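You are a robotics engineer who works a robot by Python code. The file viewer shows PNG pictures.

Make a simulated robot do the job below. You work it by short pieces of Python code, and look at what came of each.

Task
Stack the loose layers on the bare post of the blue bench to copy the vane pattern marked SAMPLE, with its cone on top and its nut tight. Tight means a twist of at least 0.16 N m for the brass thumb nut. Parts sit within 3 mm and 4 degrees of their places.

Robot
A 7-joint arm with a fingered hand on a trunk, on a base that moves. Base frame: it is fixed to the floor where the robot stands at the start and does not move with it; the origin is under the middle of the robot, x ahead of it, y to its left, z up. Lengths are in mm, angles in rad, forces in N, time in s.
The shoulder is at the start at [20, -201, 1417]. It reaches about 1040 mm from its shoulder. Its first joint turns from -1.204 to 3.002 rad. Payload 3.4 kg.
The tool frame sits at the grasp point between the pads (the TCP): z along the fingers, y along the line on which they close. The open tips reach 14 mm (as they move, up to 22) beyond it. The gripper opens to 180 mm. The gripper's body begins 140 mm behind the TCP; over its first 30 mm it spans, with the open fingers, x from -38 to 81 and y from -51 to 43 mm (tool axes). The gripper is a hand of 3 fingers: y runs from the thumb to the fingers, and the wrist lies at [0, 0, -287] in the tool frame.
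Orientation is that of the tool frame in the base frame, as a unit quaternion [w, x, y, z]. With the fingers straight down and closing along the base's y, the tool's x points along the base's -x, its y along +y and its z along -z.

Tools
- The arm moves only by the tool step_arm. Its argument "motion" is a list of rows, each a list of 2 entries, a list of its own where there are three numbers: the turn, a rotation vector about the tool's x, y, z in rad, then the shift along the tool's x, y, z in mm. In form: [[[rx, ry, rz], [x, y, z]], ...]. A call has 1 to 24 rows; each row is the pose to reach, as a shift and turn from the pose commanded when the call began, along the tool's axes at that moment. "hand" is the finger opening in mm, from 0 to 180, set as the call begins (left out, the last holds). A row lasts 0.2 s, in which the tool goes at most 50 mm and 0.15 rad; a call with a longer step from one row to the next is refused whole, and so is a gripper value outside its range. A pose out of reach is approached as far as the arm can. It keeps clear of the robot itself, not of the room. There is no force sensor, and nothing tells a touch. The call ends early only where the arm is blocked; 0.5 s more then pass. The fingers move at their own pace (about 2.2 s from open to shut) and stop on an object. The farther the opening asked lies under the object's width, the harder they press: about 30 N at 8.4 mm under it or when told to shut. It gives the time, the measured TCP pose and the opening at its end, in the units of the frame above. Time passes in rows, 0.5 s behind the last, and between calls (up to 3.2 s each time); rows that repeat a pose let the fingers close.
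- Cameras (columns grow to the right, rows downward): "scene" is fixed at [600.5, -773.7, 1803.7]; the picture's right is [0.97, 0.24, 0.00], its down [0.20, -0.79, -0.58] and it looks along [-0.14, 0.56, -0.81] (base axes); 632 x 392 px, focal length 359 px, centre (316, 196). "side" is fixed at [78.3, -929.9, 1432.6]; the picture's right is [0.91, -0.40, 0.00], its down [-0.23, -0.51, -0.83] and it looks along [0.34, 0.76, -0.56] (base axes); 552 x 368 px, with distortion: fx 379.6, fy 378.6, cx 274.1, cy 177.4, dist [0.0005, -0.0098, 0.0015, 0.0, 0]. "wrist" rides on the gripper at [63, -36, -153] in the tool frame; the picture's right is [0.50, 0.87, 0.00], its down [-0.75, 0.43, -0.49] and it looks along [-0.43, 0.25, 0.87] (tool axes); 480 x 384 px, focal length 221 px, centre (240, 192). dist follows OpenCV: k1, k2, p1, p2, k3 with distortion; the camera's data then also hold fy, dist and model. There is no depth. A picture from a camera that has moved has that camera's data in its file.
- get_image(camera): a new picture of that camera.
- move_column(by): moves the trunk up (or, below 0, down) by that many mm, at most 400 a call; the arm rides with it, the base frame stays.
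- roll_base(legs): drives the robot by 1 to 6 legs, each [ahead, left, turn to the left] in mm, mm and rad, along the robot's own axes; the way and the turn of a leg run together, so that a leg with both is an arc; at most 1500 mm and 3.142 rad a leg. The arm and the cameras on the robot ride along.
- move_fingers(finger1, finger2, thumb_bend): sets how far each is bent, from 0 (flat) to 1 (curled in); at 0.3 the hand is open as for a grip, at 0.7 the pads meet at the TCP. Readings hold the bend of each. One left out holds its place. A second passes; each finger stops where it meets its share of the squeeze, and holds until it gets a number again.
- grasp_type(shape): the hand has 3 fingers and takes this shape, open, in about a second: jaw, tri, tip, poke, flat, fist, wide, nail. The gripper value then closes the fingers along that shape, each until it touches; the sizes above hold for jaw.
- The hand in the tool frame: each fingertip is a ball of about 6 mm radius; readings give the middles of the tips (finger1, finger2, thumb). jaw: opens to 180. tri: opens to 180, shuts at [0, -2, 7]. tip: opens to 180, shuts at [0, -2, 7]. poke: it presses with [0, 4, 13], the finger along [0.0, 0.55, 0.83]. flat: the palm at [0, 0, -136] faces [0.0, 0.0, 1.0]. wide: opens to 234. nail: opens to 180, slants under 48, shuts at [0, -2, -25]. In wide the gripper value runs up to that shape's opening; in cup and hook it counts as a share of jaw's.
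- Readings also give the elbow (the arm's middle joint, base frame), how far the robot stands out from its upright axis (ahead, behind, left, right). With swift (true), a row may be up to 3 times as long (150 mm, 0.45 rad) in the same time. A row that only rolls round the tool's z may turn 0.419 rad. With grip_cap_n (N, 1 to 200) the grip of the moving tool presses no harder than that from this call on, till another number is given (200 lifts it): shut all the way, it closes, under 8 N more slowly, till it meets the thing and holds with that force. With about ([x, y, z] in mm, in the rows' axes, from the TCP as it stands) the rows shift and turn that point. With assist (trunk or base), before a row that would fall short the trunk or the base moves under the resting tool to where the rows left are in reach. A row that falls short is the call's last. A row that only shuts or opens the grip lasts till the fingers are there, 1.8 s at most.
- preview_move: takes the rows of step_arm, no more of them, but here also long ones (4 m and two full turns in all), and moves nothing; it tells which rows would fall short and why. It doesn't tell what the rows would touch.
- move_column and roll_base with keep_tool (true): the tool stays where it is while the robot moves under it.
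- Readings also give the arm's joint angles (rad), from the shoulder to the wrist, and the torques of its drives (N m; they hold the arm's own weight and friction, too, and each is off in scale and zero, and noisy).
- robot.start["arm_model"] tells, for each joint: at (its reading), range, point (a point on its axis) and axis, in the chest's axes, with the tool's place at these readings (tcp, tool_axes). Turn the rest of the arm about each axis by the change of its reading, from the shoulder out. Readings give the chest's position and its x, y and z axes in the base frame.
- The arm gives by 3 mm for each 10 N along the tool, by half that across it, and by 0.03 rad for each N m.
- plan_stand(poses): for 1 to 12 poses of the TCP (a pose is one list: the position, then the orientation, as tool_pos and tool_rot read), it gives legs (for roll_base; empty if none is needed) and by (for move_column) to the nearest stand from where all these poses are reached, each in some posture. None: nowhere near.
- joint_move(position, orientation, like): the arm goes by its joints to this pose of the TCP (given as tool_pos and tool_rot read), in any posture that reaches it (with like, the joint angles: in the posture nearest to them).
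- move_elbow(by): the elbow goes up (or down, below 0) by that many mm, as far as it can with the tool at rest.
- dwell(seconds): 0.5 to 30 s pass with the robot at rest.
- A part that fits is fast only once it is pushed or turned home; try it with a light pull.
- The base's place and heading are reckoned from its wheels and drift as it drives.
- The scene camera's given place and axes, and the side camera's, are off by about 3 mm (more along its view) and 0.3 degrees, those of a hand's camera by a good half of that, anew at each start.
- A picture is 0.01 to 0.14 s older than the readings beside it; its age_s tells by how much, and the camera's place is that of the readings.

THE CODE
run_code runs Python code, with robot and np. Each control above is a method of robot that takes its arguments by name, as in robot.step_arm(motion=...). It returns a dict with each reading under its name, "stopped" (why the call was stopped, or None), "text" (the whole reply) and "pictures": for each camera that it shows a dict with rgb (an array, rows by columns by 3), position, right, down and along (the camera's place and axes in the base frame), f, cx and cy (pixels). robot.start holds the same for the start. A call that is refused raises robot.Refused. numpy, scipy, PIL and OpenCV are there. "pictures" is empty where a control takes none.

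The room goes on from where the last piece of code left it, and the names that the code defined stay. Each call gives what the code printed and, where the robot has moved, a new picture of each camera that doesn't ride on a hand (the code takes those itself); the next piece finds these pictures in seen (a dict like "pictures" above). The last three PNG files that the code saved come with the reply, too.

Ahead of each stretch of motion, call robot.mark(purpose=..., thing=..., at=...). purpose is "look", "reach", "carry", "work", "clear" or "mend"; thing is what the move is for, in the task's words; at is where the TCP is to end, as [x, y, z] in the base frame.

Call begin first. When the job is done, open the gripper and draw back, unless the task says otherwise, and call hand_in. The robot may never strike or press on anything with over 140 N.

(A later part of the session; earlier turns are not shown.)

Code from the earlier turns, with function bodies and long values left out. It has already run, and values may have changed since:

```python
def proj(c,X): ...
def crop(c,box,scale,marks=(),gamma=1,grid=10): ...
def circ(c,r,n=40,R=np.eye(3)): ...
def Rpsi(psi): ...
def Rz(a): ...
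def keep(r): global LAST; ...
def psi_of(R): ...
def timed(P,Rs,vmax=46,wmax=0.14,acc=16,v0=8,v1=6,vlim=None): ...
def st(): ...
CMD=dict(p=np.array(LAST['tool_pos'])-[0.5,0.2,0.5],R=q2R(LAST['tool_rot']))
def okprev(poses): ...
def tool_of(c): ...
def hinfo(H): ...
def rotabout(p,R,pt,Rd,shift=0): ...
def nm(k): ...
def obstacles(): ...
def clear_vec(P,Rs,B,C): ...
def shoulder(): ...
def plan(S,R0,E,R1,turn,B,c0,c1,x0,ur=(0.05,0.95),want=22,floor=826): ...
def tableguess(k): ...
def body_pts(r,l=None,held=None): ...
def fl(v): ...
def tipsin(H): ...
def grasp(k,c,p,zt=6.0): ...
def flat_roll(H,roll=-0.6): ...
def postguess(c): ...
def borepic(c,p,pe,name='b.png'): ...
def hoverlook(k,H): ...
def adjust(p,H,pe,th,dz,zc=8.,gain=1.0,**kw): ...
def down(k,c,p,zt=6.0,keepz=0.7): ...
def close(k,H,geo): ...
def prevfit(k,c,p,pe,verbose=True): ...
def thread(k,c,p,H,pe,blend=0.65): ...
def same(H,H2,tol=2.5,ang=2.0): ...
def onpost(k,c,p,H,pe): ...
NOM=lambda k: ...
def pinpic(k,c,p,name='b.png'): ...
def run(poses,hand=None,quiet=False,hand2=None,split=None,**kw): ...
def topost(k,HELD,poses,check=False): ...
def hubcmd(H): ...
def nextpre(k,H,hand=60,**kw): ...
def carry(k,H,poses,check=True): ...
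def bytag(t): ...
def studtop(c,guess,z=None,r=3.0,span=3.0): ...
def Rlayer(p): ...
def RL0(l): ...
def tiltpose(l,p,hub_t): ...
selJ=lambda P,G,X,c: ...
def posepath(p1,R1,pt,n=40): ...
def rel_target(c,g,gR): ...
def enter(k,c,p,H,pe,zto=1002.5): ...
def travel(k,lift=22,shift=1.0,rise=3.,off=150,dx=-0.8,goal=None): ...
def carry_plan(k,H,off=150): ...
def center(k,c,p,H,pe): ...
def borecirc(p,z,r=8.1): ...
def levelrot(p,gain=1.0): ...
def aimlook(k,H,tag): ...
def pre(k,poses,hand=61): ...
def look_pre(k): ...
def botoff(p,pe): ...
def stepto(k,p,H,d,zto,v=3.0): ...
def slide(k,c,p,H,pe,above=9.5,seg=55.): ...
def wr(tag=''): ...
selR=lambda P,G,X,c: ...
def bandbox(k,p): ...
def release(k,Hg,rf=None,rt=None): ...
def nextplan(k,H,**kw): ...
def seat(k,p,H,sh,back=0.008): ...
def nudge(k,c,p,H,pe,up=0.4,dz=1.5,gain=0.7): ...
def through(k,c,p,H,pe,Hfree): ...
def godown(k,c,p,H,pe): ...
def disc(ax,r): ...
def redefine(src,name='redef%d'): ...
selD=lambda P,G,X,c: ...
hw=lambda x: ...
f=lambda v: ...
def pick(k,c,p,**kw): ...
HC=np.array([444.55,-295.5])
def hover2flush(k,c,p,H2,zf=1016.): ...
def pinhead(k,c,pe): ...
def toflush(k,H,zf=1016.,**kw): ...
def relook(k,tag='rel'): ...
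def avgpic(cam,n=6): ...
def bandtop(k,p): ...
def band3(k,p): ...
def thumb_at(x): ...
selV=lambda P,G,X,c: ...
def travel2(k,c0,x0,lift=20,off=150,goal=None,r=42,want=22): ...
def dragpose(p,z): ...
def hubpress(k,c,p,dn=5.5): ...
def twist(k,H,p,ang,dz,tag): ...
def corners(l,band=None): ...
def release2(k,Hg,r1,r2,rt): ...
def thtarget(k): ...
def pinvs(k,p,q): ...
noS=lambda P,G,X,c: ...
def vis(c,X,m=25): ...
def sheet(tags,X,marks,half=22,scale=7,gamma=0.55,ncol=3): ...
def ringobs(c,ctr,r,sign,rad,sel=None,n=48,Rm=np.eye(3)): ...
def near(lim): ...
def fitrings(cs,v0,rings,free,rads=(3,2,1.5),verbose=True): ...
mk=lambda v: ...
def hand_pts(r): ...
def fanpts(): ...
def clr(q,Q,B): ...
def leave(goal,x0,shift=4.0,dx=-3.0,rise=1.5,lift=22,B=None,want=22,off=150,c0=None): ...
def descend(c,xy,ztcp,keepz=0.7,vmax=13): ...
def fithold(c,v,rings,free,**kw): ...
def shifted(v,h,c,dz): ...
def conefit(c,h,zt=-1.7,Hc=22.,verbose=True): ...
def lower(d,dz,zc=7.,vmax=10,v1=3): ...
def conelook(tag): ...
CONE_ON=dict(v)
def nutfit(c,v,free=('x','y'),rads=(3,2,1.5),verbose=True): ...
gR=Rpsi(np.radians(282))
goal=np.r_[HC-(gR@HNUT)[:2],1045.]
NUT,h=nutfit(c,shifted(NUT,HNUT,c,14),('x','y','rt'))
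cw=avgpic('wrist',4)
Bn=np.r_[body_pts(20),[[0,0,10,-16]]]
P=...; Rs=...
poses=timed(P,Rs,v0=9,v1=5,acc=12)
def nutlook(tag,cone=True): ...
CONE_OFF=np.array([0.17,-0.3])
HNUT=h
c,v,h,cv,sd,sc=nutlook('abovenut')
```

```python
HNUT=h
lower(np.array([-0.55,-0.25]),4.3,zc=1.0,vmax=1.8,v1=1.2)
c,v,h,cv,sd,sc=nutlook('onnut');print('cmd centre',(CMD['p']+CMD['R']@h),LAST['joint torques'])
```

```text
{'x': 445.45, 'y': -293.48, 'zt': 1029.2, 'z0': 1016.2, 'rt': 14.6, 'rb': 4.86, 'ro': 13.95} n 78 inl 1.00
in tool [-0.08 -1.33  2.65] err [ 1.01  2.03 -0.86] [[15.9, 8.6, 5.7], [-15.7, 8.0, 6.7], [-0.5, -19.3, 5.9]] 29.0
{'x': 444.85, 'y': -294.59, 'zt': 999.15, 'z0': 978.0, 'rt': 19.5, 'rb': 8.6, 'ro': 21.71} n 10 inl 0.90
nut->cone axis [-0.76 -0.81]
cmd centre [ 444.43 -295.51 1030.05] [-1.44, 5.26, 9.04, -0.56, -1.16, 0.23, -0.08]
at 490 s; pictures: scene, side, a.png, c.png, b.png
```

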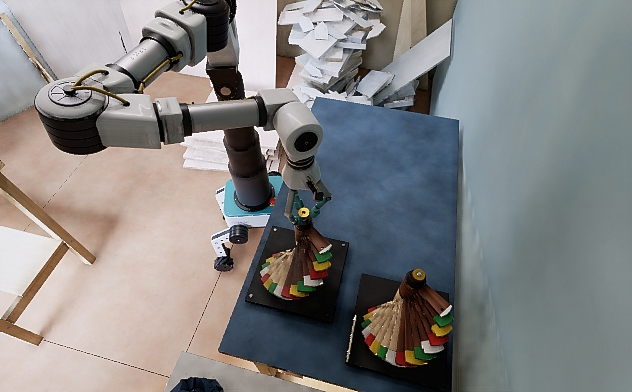

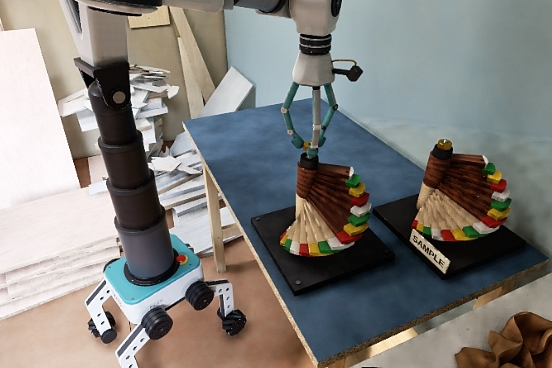

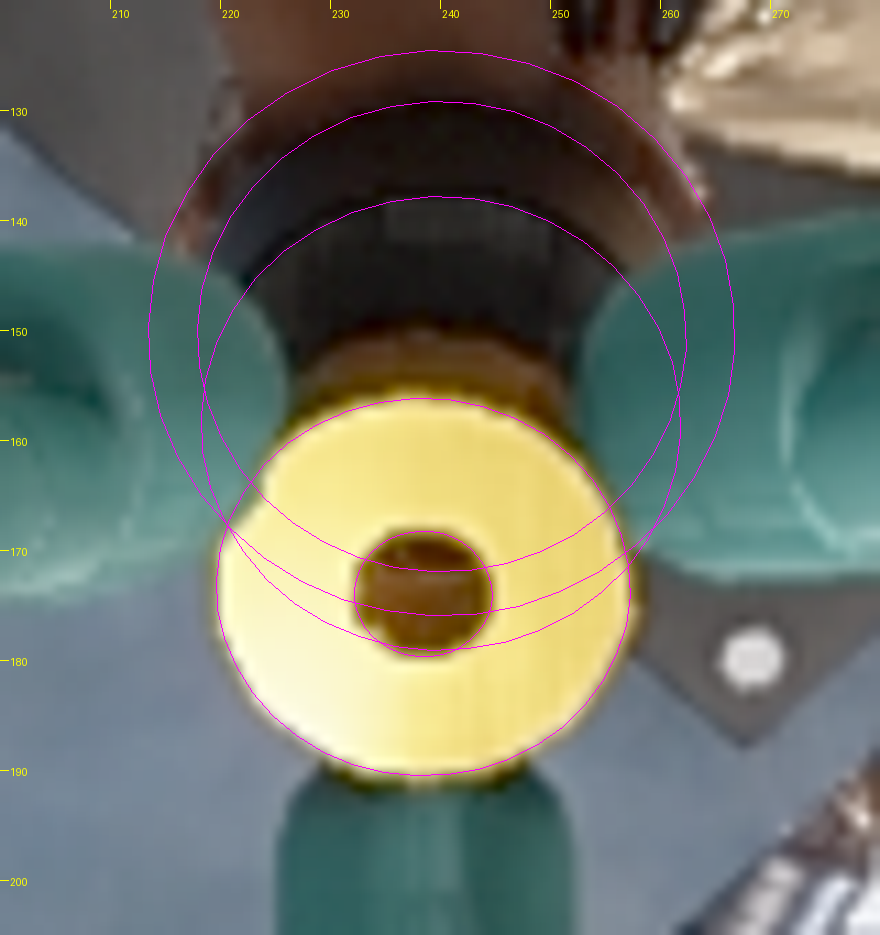

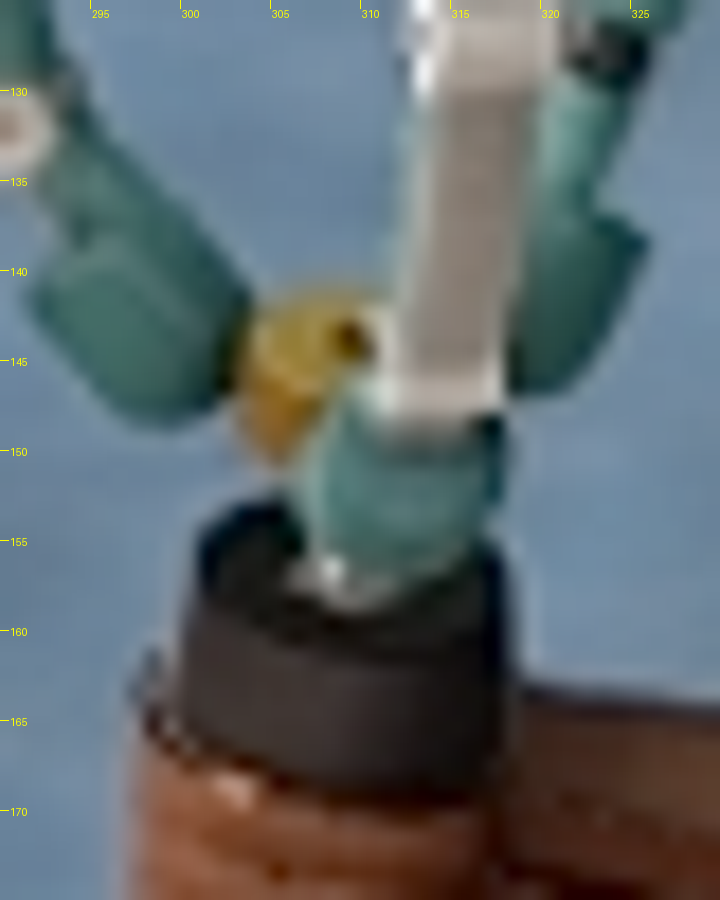

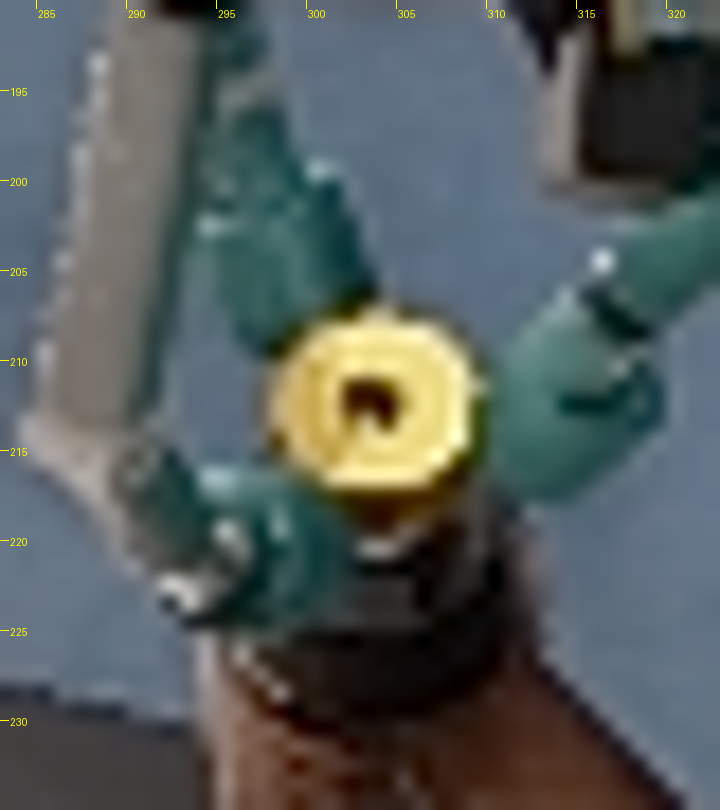

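```python
HNUT=h
run([(CMD['p']+np.array(d),CMD['R']) for d in ([-0.25,-0.9,-0.1],[-0.25,-0.9,-1.2],[-0.25,-0.9,-2.4])],quiet=True)
c,v,h,cv,sd,sc=nutlook('onnut2');print('cmd centre',(CMD['p']+CMD['R']@h),LAST['joint torques'])
```

```text
{'x': 445.11, 'y': -295.71, 'zt': 1027.11, 'z0': 1014.11, 'rt': 14.57, 'rb': 4.86, 'ro': 13.95} n 79 inl 1.00
in tool [ 0.12 -1.4   2.65] err [ 0.81  0.88 -0.55] [[15.9, 8.6, 5.7], [-14.7, 7.9, 6.1], [-0.2, -17.9, 6.4]] 29.1
{'x': 445.16, 'y': -295.58, 'zt': 999.15, 'z0': 978.0, 'rt': 19.5, 'rb': 8.6, 'ro': 21.71} n 8 inl 1.00
nut->cone axis [-0.13  0.43]
cmd centre [ 444.29 -296.59 1027.65] [-1.77, 5.41, 8.48, -0.12, -1.03, 0.05, -0.07]
at 491 s; pictures: scene, side, a.png, c.png, b.png
```

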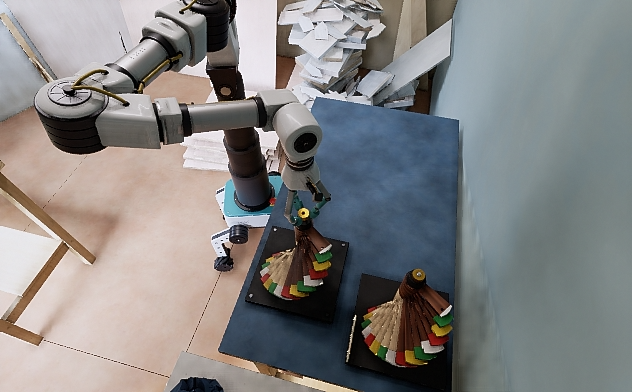

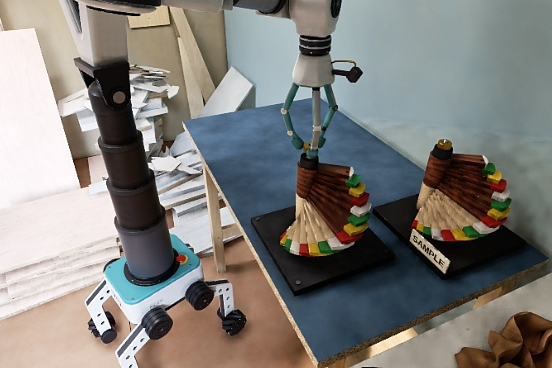

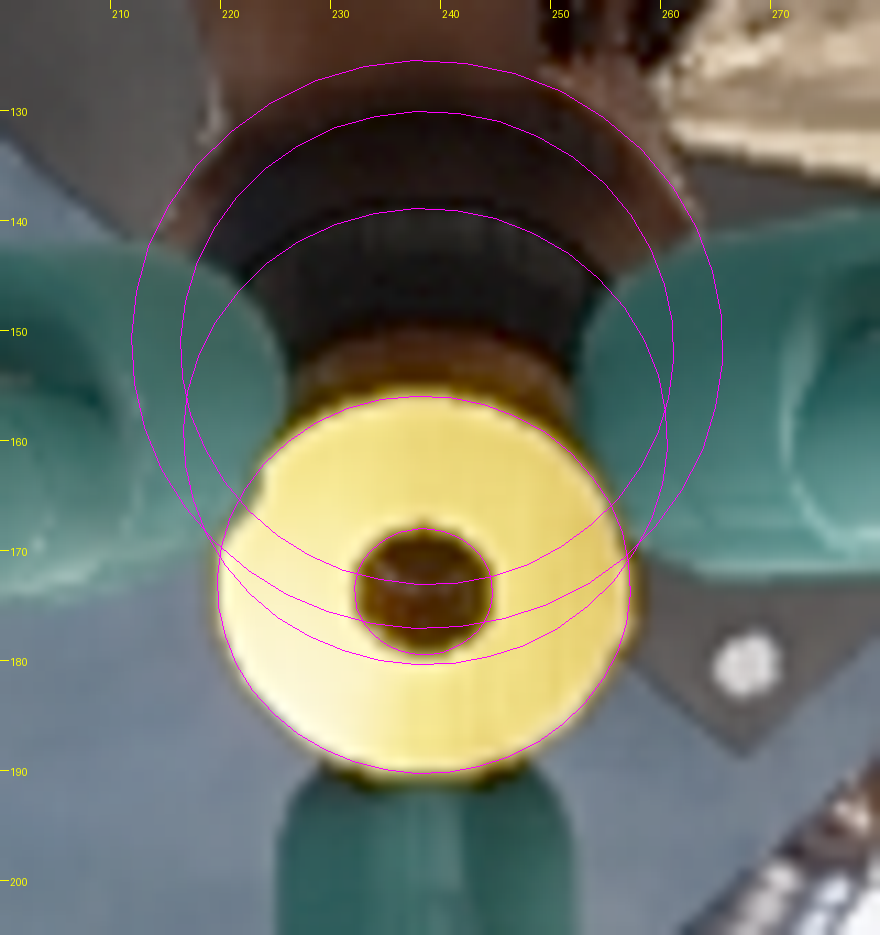

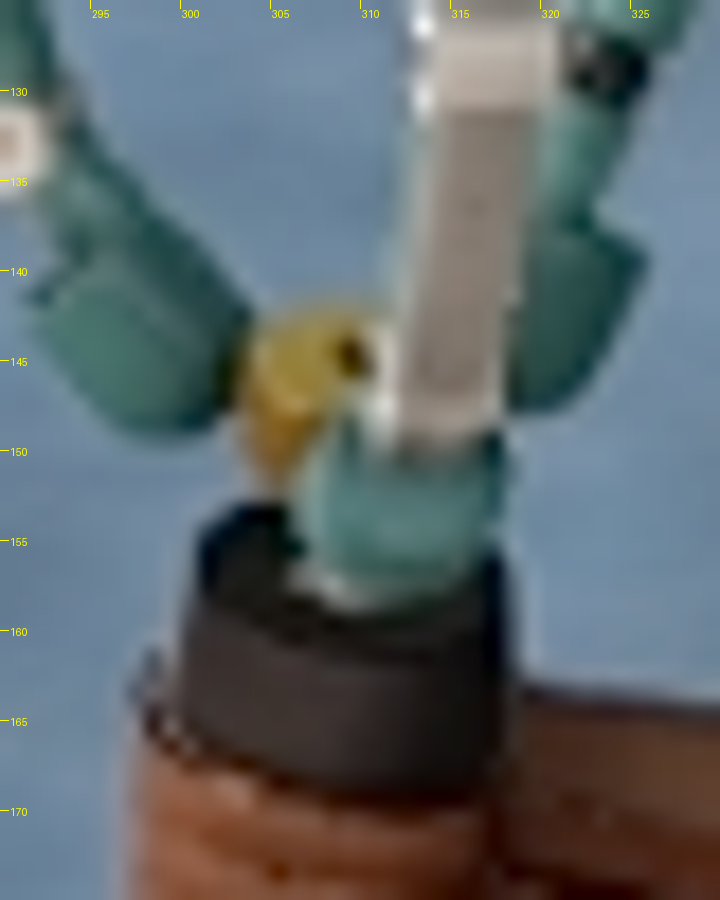

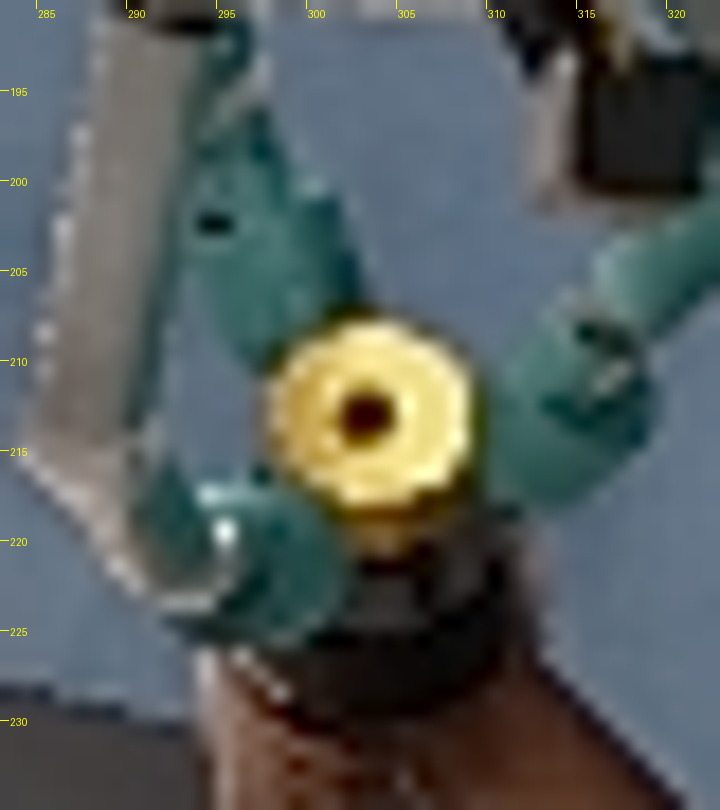

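```python
HNUT=h
def holepx(sd,g=(309.4,145)):
    x0,y0=int(g[0])-3,int(g[1])-3;Pp=sd['rgb'][y0:y0+7,x0:x0+6].astype(float).mean(-1)
    w=np.clip(Pp.min()+0.55*(np.median(Pp)-Pp.min())-Pp,0,None);Y,X=np.mgrid[y0:y0+7,x0:x0+6]+0.5;return np.array([(w*X).sum(),(w*Y).sum()])/w.sum()
print(holepx(sd))
run([(CMD['p']+np.array(d),CMD['R']) for d in ([0,0.15,-1.3],[0,0.15,-2.6])],quiet=True)
c,v,h,cv,sd,sc=nutlook('onnut3');print('cmd centre',(CMD['p']+CMD['R']@h),LAST['joint torques'],holepx(sd,(309.4,145.8)))
```

```text
[309.2  145.62]
{'x': 444.43, 'y': -294.62, 'zt': 1023.75, 'z0': 1010.75, 'rt': 14.58, 'rb': 4.86, 'ro': 13.95} n 78 inl 0.85
in tool [ 0.1  -1.39  2.65] err [ 0.15  1.81 -1.31] [[15.9, 8.6, 5.7], [-14.7, 7.9, 6.1], [-0.2, -17.9, 6.4]] 28.6
{'x': 444.95, 'y': -294.54, 'zt': 999.15, 'z0': 978.0, 'rt': 19.5, 'rb': 8.6, 'ro': 21.71} n 6 inl 0.83
nut->cone axis [0.35 0.38]
cmd centre [ 444.28 -296.43 1025.05] [-1.59, 4.72, 8.42, 0.01, -0.99, 0.07, -0.05] [309.05 146.19]
at 491 s; pictures: scene, side, a.png, c.png, b.png
```

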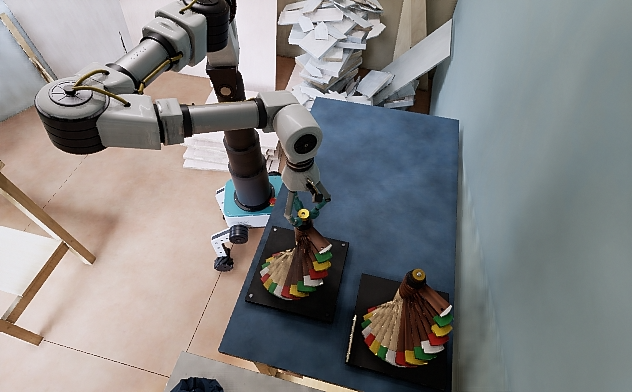

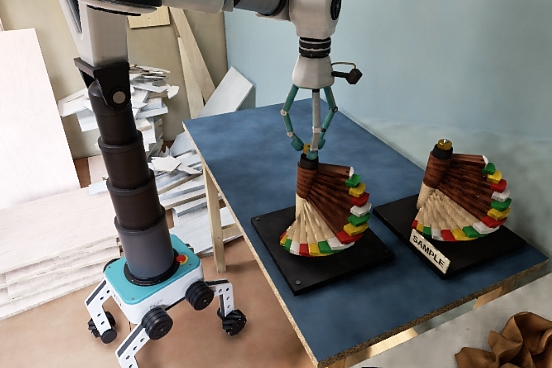

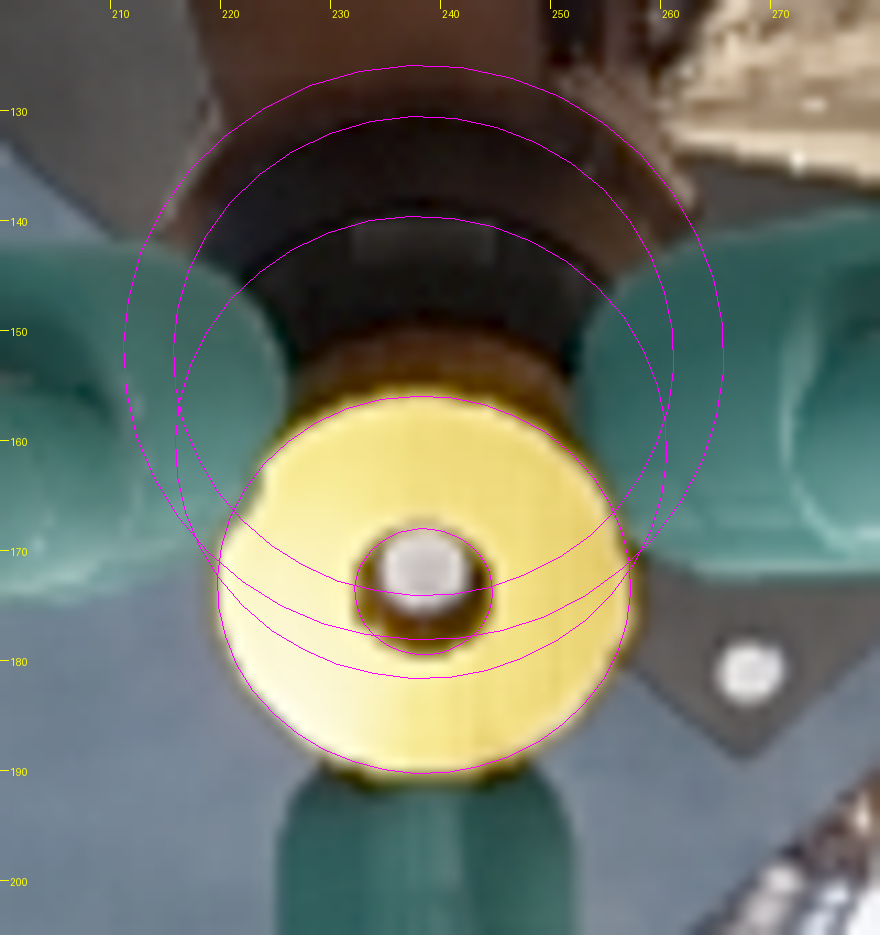

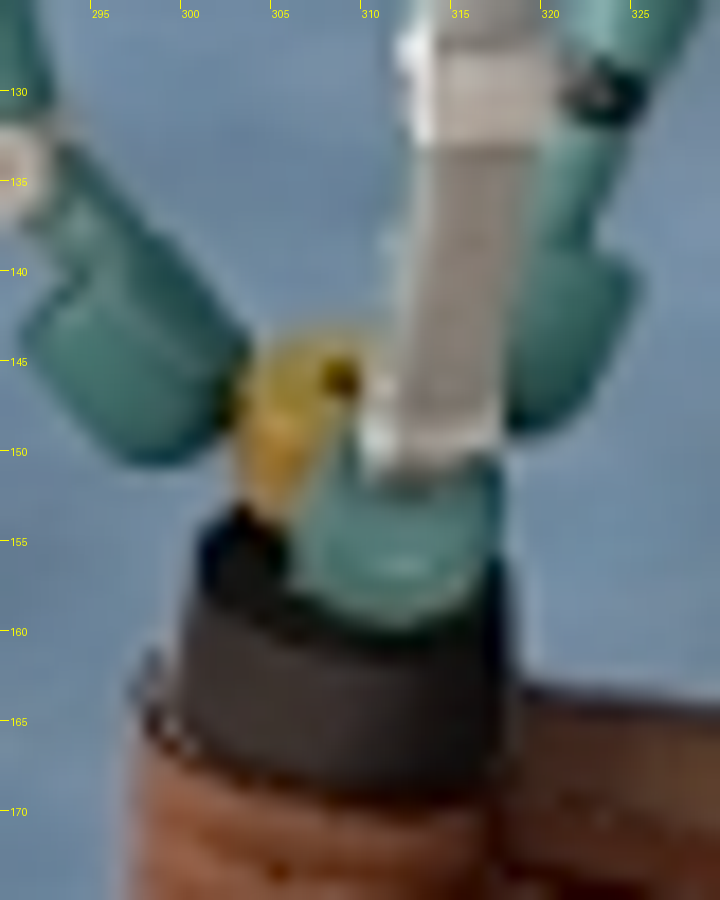

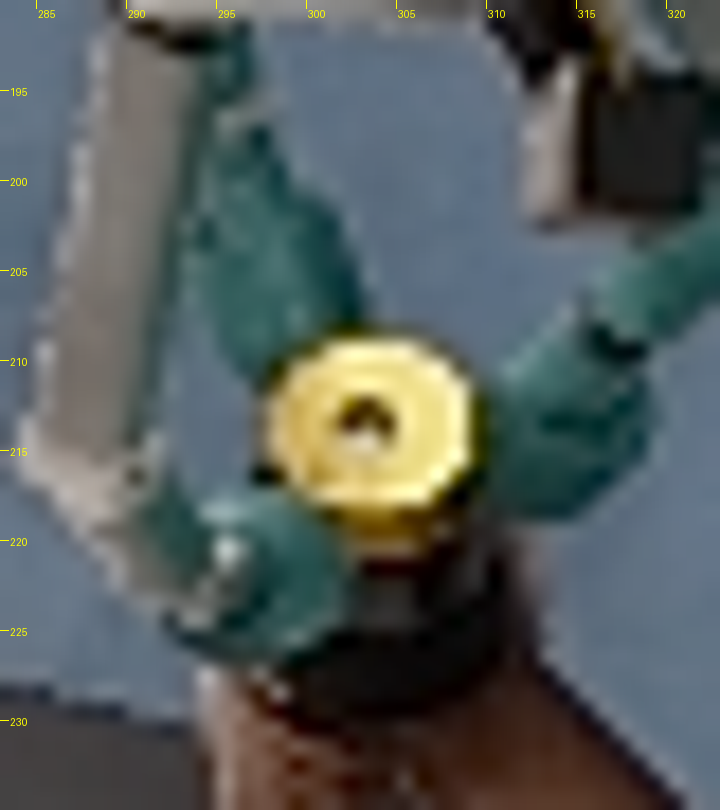

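```python
def nutlook2(tag):
    c=wr(tag);cw=avgpic('wrist',4);c['rgb']=cw['rgb']
    t,R=tool_of(c);v=shifted(NUT,HNUT,c,13)
    v=fitrings([c],v,[('zt','rt',1,None)],['x','y','rt'],rads=(3,2,1.5),verbose=False);h=R.T@(np.array([v['x'],v['y'],v['zt']])-t)
    u=proj(c,[v['x'],v['y'],v['zt']]);x0,y0=int(u[0])-9,int(u[1])-9;Pp=c['rgb'][y0:y0+22,x0:x0+19].astype(float)
    w=np.clip(Pp[...,2]-0.8*Pp[...,0]-3,0,14)*(Pp[...,2]>110);Y,X=np.mgrid[y0:y0+22,x0:x0+19]+0.5
    w*=np.hypot(X-u[0],Y-u[1]-1)<8.5;b=np.array([(w*X).sum(),(w*Y).sum()])/max(w.sum(),1e-6)
    print(tag,'z %.1f'%v['zt'],'h',h,'rt %.2f'%v['rt'],'stud px - nut px',b-u,'err',t-CMD['p'],'tq',LAST['joint torques'],'w',LAST['width'],'J7',LAST['joint angles'][6])
    crop(c,(205,135,275,205),11,mk(v)[:1],gamma=0.8).save('a.png')
    sd=avgpic('side',6);crop(sd,(290,130,330,175),18,[],gamma=0.7,grid=5).save('c.png')
    return c,v,h
c,v,h=nutlook2('onnut3b')
run([(CMD['p']+np.array(d),CMD['R']) for d in ([0,0,-1.5],[0,0,-3.0])],quiet=True)
c,v,h=nutlook2('onnut4')
```

```text
onnut3b z 1023.8 h [ 0.1  -1.38  2.65] rt 14.58 stud px - nut px [-0.06 -1.93] err [ 0.15  1.81 -1.31] tq [-1.59, 4.72, 8.42, 0.01, -0.99, 0.07, -0.05] w 28.6 J7 -2.67
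onnut4 z 1021.1 h [ 0.1  -1.41  2.65] rt 14.58 stud px - nut px [ 0.29 -0.4 ] err [ 0.82  2.25 -0.93] tq [-1.86, 4.55, 8.61, -0.21, -0.98, 0.12, -0.06] w 28.6 J7 -2.67
at 492 s; pictures: scene, side, a.png, c.png
```

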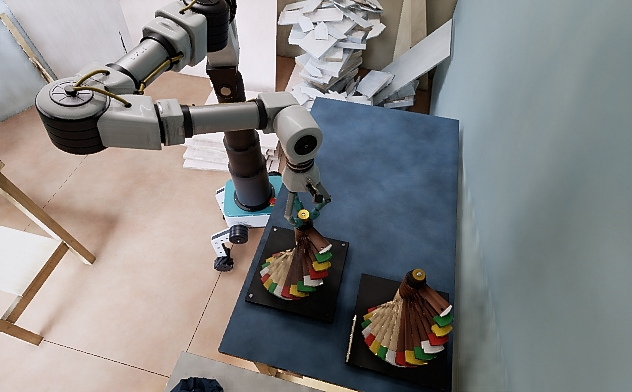

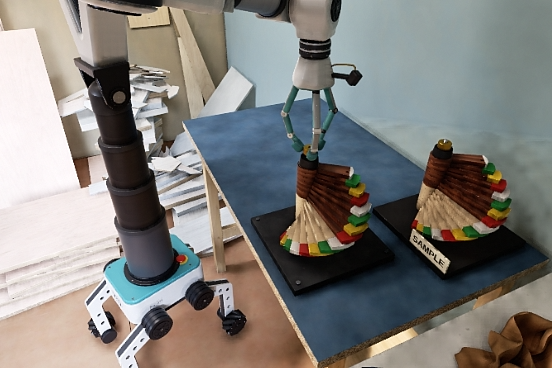

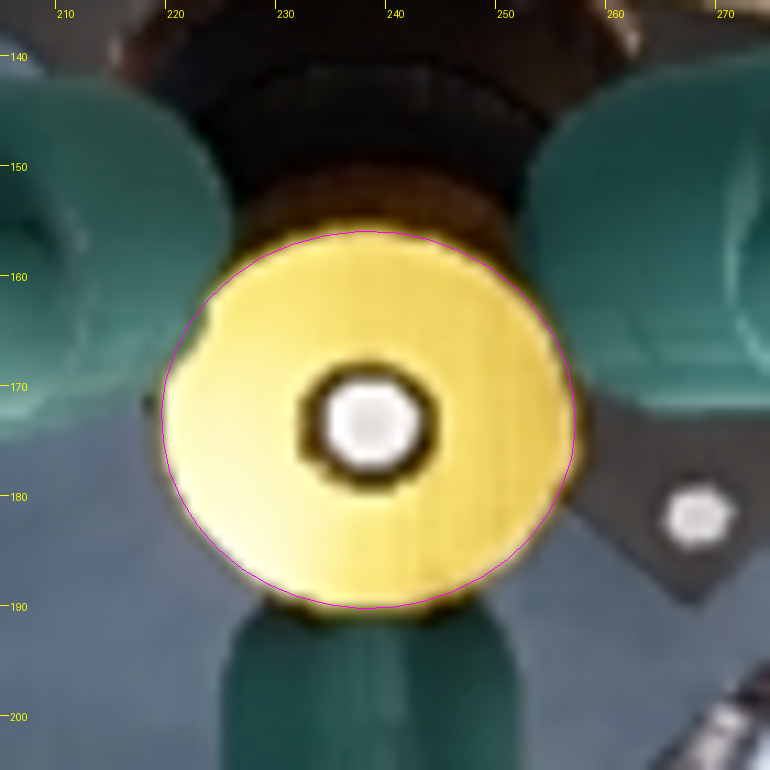

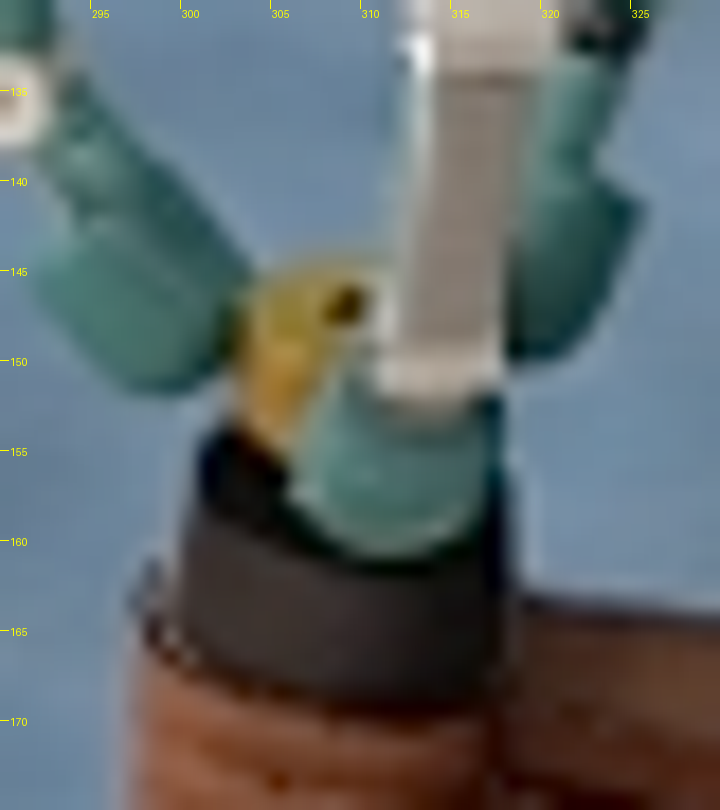

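```python
run([(CMD['p']+np.array(d),CMD['R']) for d in ([0,0,-1.5],[0,0,-3.0])],quiet=True)
c,v,h=nutlook2('onnut5')
```

```text
onnut5 z 1018.0 h [-0.02 -1.46  2.65] rt 14.59 stud px - nut px [-0.2   0.65] err [ 0.84  1.22 -1.02] tq [-2.09, 5.73, 8.48, 0.2, -1.0, 0.05, -0.04] w 28.8 J7 -2.67
at 493 s; pictures: scene, side, a.png, c.png
```

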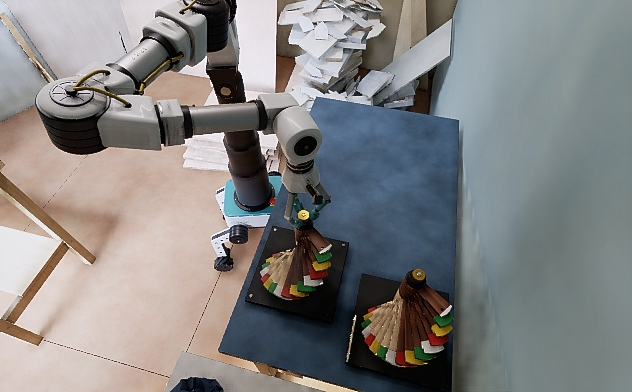

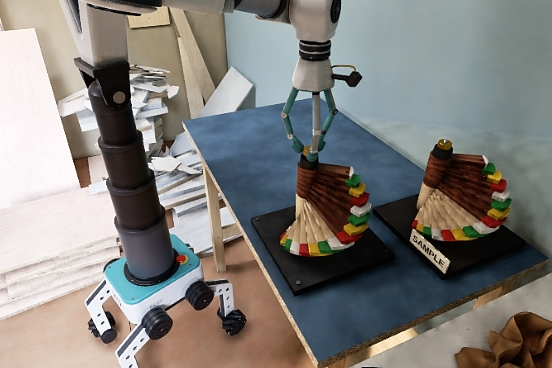

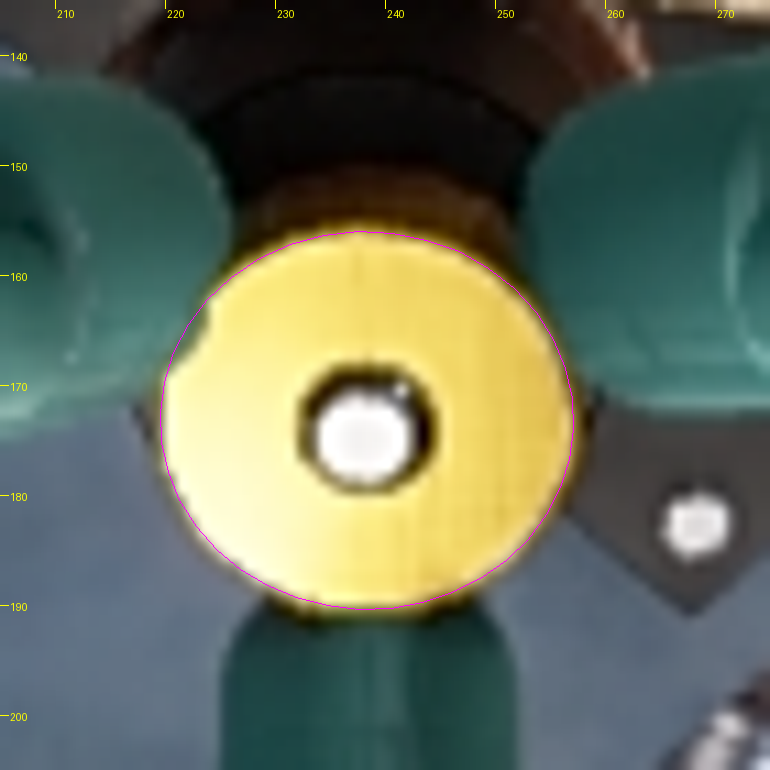

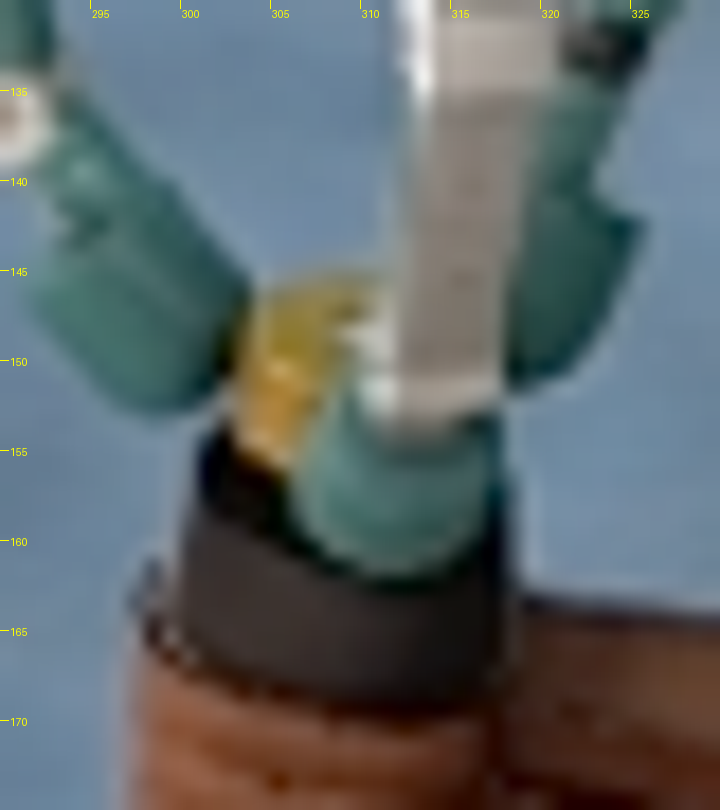

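```python
run([(CMD['p']+np.array(d),CMD['R']) for d in ([0,0,-1.3],[0,0,-2.6])],quiet=True)
c,v,h=nutlook2('onnut6')
```

```text
onnut6 z 1015.9 h [-0.46 -1.2   2.65] rt 14.57 stud px - nut px [-0.07  0.89] err [-0.19  2.25 -0.56] tq [-1.9, 4.81, 8.22, -0.84, -1.33, 0.07, -0.04] w 28.5 J7 -2.669
at 494 s; pictures: scene, side, a.png, c.png
```

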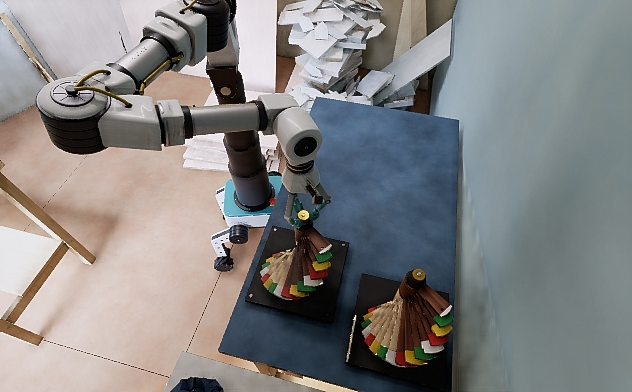

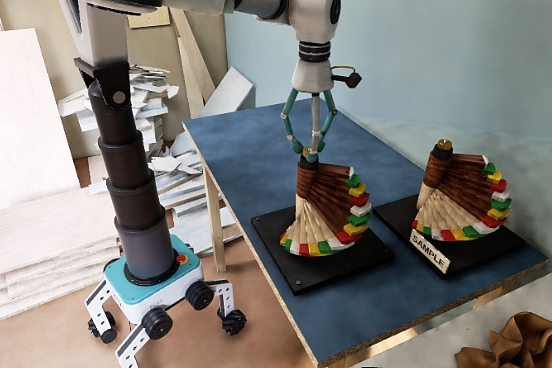

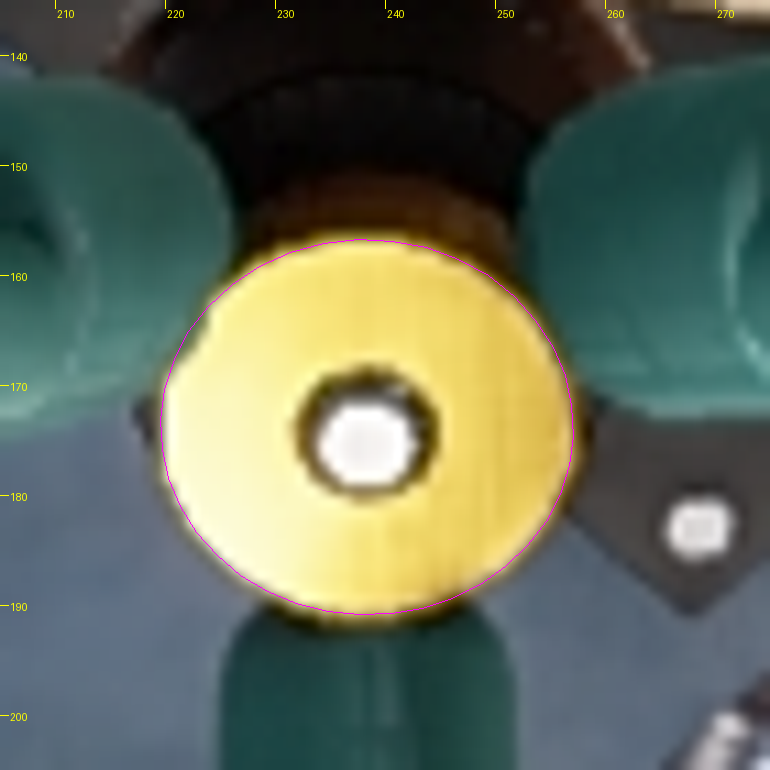

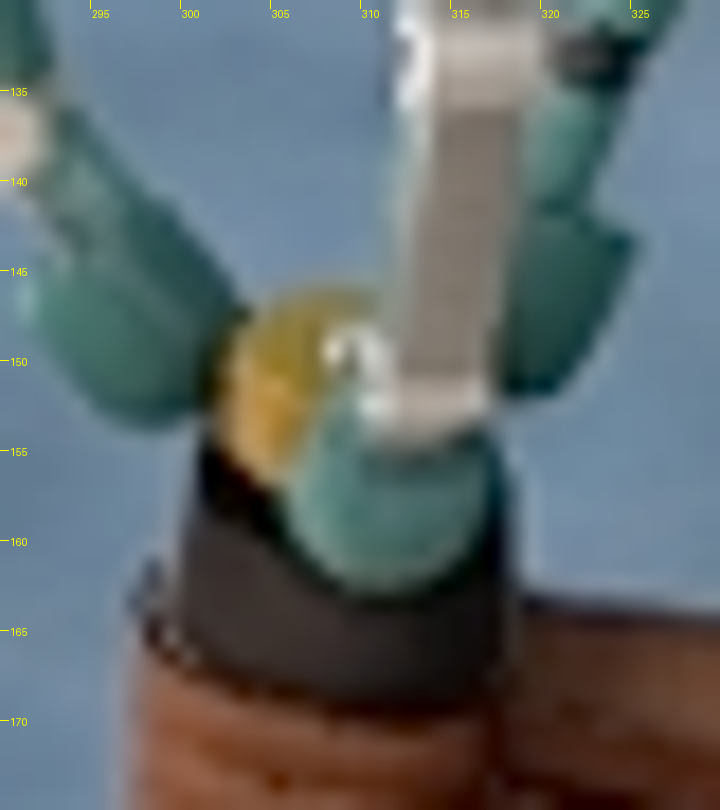

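```python
def angles(total,wmax=0.40,acc=0.14,w0=0.12):
    s=np.sign(total);T=abs(total)
    for n in range(1,40):
        i=np.arange(n);w=np.minimum(wmax,np.minimum(w0+acc*i,w0+acc*(n-1-i)))
        if w.sum()>=T: return s*np.cumsum(w*T/w.sum())
def stroke(total,dz,ct=(0,0),dxy=(0,0),hand=None,wmax=0.40,pre=0,preview=False,**kw):
    a=angles(total,wmax);S,R=CMD['p'].copy(),CMD['R'].copy();ct=np.r_[ct,0];rows=[];poses=[]
    for x in a:
        u=x/total;Q=R@Rz(x);q=S+R@ct-Q@ct+np.r_[np.array(dxy)*min(1,3*u),-dz*u];poses.append((q,Q));rows.append([[0.,0.,float(x)],fl(R.T@(q-S))])
    rows=[[[0.,0.,0.],[0.,0.,0.]]]*pre+rows
    t=robot.preview_move(motion=rows)['text']
    if preview or not t.startswith('every row is in reach'): print(len(rows),t);return False
    if hand is not None: kw['hand']=float(hand)
    r=keep(robot.step_arm(motion=rows,**kw));CMD['p'],CMD['R']=poses[-1][0].copy(),poses[-1][1].copy()
    if r['stopped'] or 'out of reach' in r['text']: print('STOPPED',r['text']);raise RuntimeError('stopped')
    return True
robot.mark(purpose='work',thing='brass thumb nut',at=fl(CMD['p']-[0,0,1]))
HNUT=np.array([0.1,-1.4,1.6])
if stroke(5.45,0.9,ct=(0.15,-1.0),wmax=0.33):
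    st();c,v,h=nutlook2('turn1')
```

```text
t 498.0 pos [ 443.9 -295.7 1017.7] err [ 0.63  1.64 -0.5 ] psi -30.13 roterr(deg) [-0.11  0.03  0.13] w 29.4
   tips [[14.8, 8.0, 6.6], [-15.5, 7.5, 5.6], [0.2, -19.0, 6.3]] q [1.553, 2.098, -1.758, 2.421, 1.417, -1.433, 2.759] tq [-1.95, 1.43, 8.71, 0.48, -1.35, 0.08, 0.03]
turn1 z 1016.4 h [-0.25 -1.74  1.6 ] rt 14.45 stud px - nut px [-0.03  1.2 ] err [-0.16  0.79 -0.18] tq [-1.95, 1.43, 8.71, 0.48, -1.35, 0.08, 0.03] w 29.4 J7 2.759
at 498 s; pictures: scene, side, a.png, c.png
```

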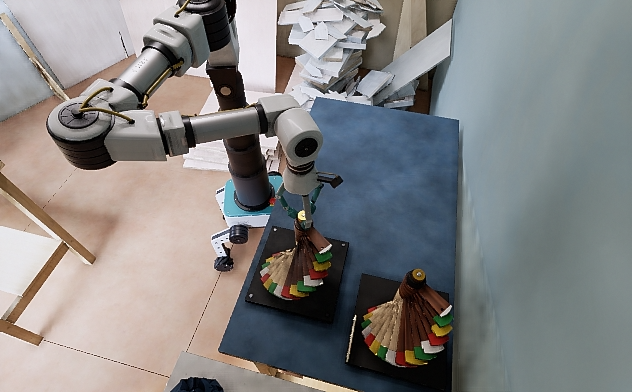

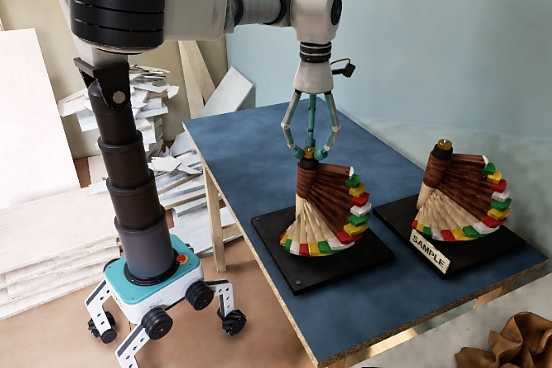

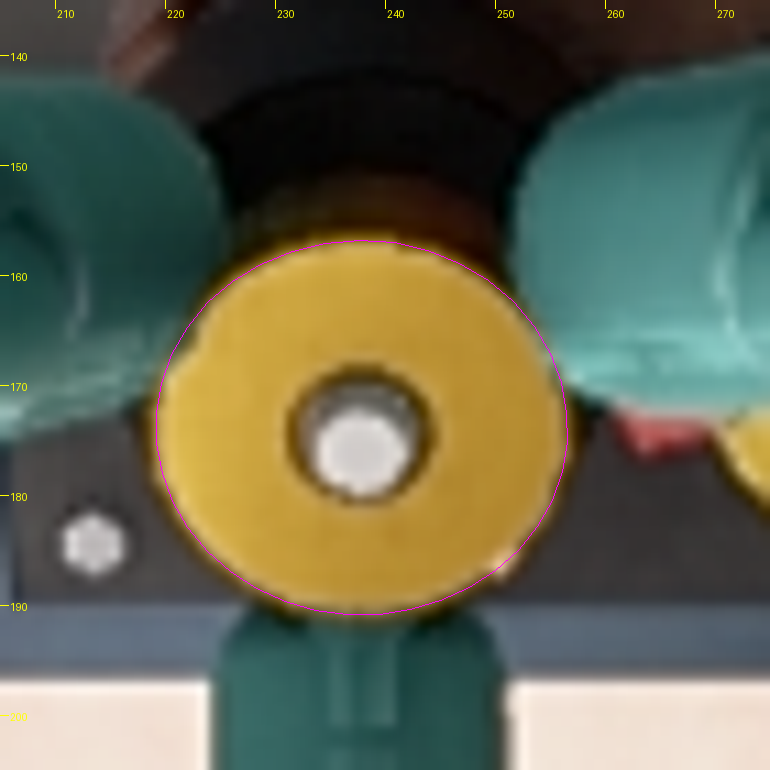

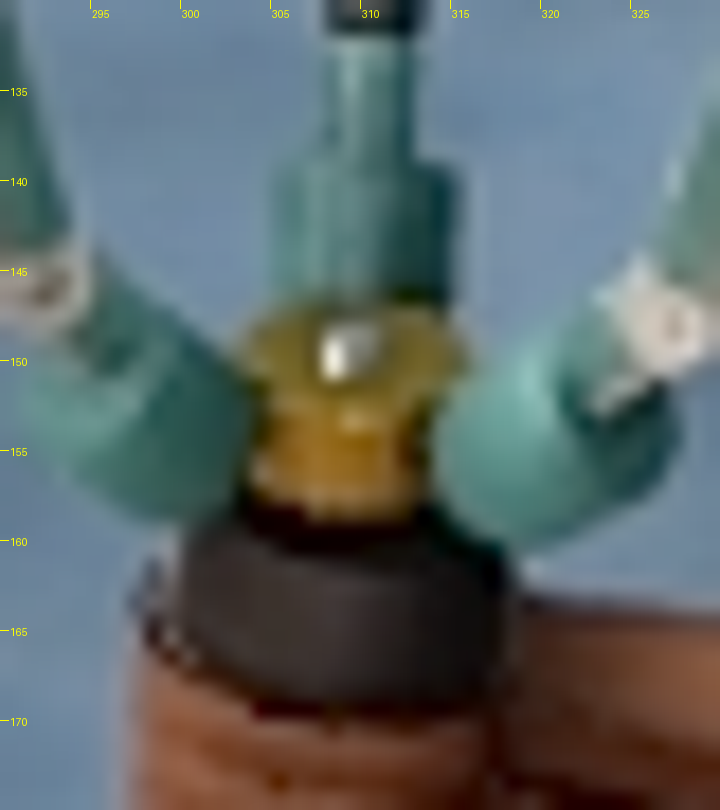

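```python
def back(h,total=-5.55,dz=0.0,gain=0.7,hand=38):
    d=gain*(CMD['R']@np.r_[h[:2]-[0.2,0.2],0])[:2]
    assert stroke(total,dz,dxy=d,hand=hand,wmax=0.41)
back(h,dz=-0.6)
HNUT=np.array([0.2,0.2,2.5]);c,v,h=nutlook2('back1');print(LAST['fingertips'])
```

```text
back1 z 1015.3 h [-1.01  0.08  2.49] rt 14.52 stud px - nut px [0.11 1.2 ] err [ 1.35  1.09 -1.04] tq [-1.27, 5.73, 8.74, 0.34, -0.77, -0.11, -0.01] w 37.9 J7 -2.766
[[22.5, 12.8, 6.9], [-22.0, 12.3, 7.7], [-0.6, -26.4, 7.1]]
at 502 s; pictures: scene, side, a.png, c.png
```

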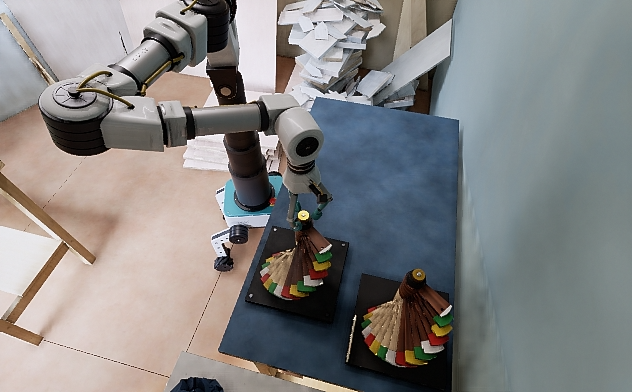

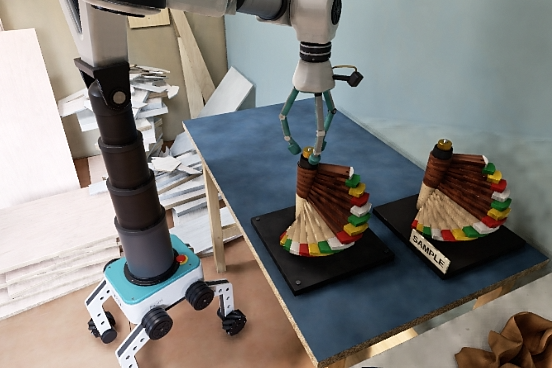

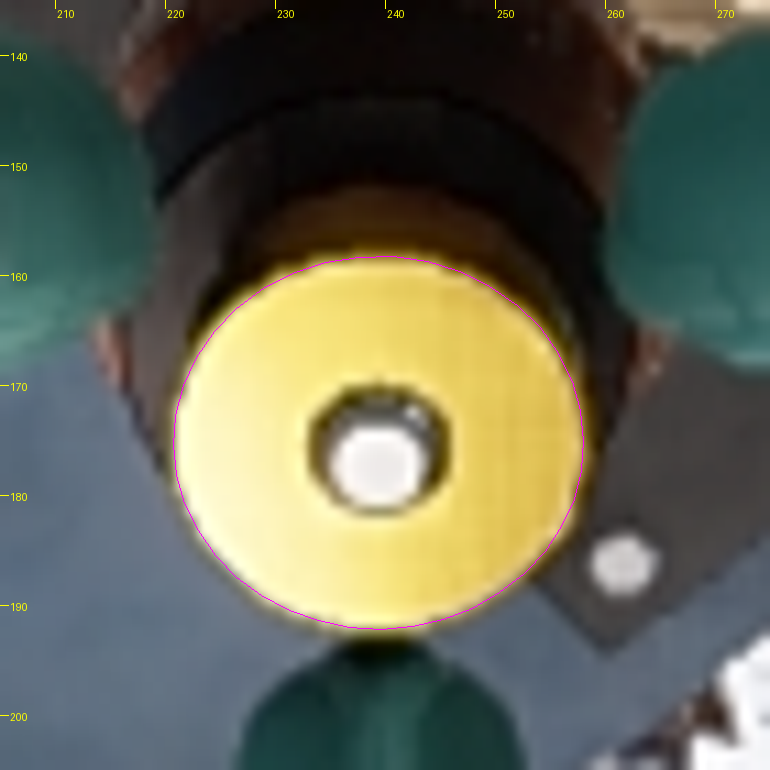

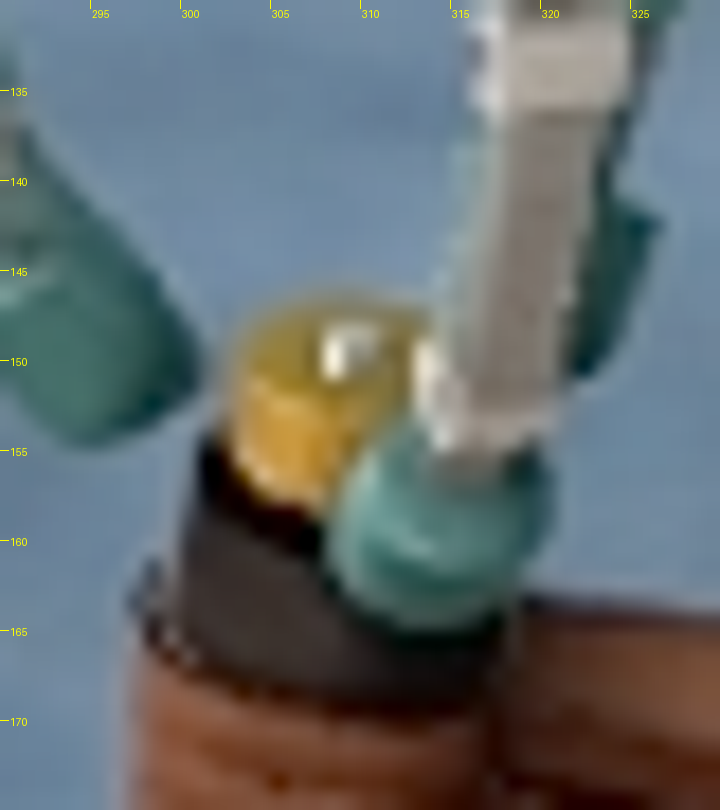

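```python
robot.mark(purpose='work',thing='brass thumb nut',at=fl(CMD['p']-[0,0,1]))
assert stroke(5.55,1.05,ct=(-0.6,-0.1),hand=26,pre=1,wmax=0.38)
c,v,h=nutlook2('turn2');print(LAST['fingertips'])
```

```text
turn2 z 1014.0 h [-0.59 -0.33  2.5 ] rt 14.50 stud px - nut px [-0.06  1.88] err [-0.57  0.47 -1.23] tq [-2.2, 1.05, 7.84, 1.73, -0.38, 0.22, 0.03] w 27.2 J7 2.773
[[16.7, 8.6, 6.4], [-16.9, 9.0, 6.2], [-0.1, -19.9, 7.2]]
at 507 s; pictures: scene, side, a.png, c.png
```

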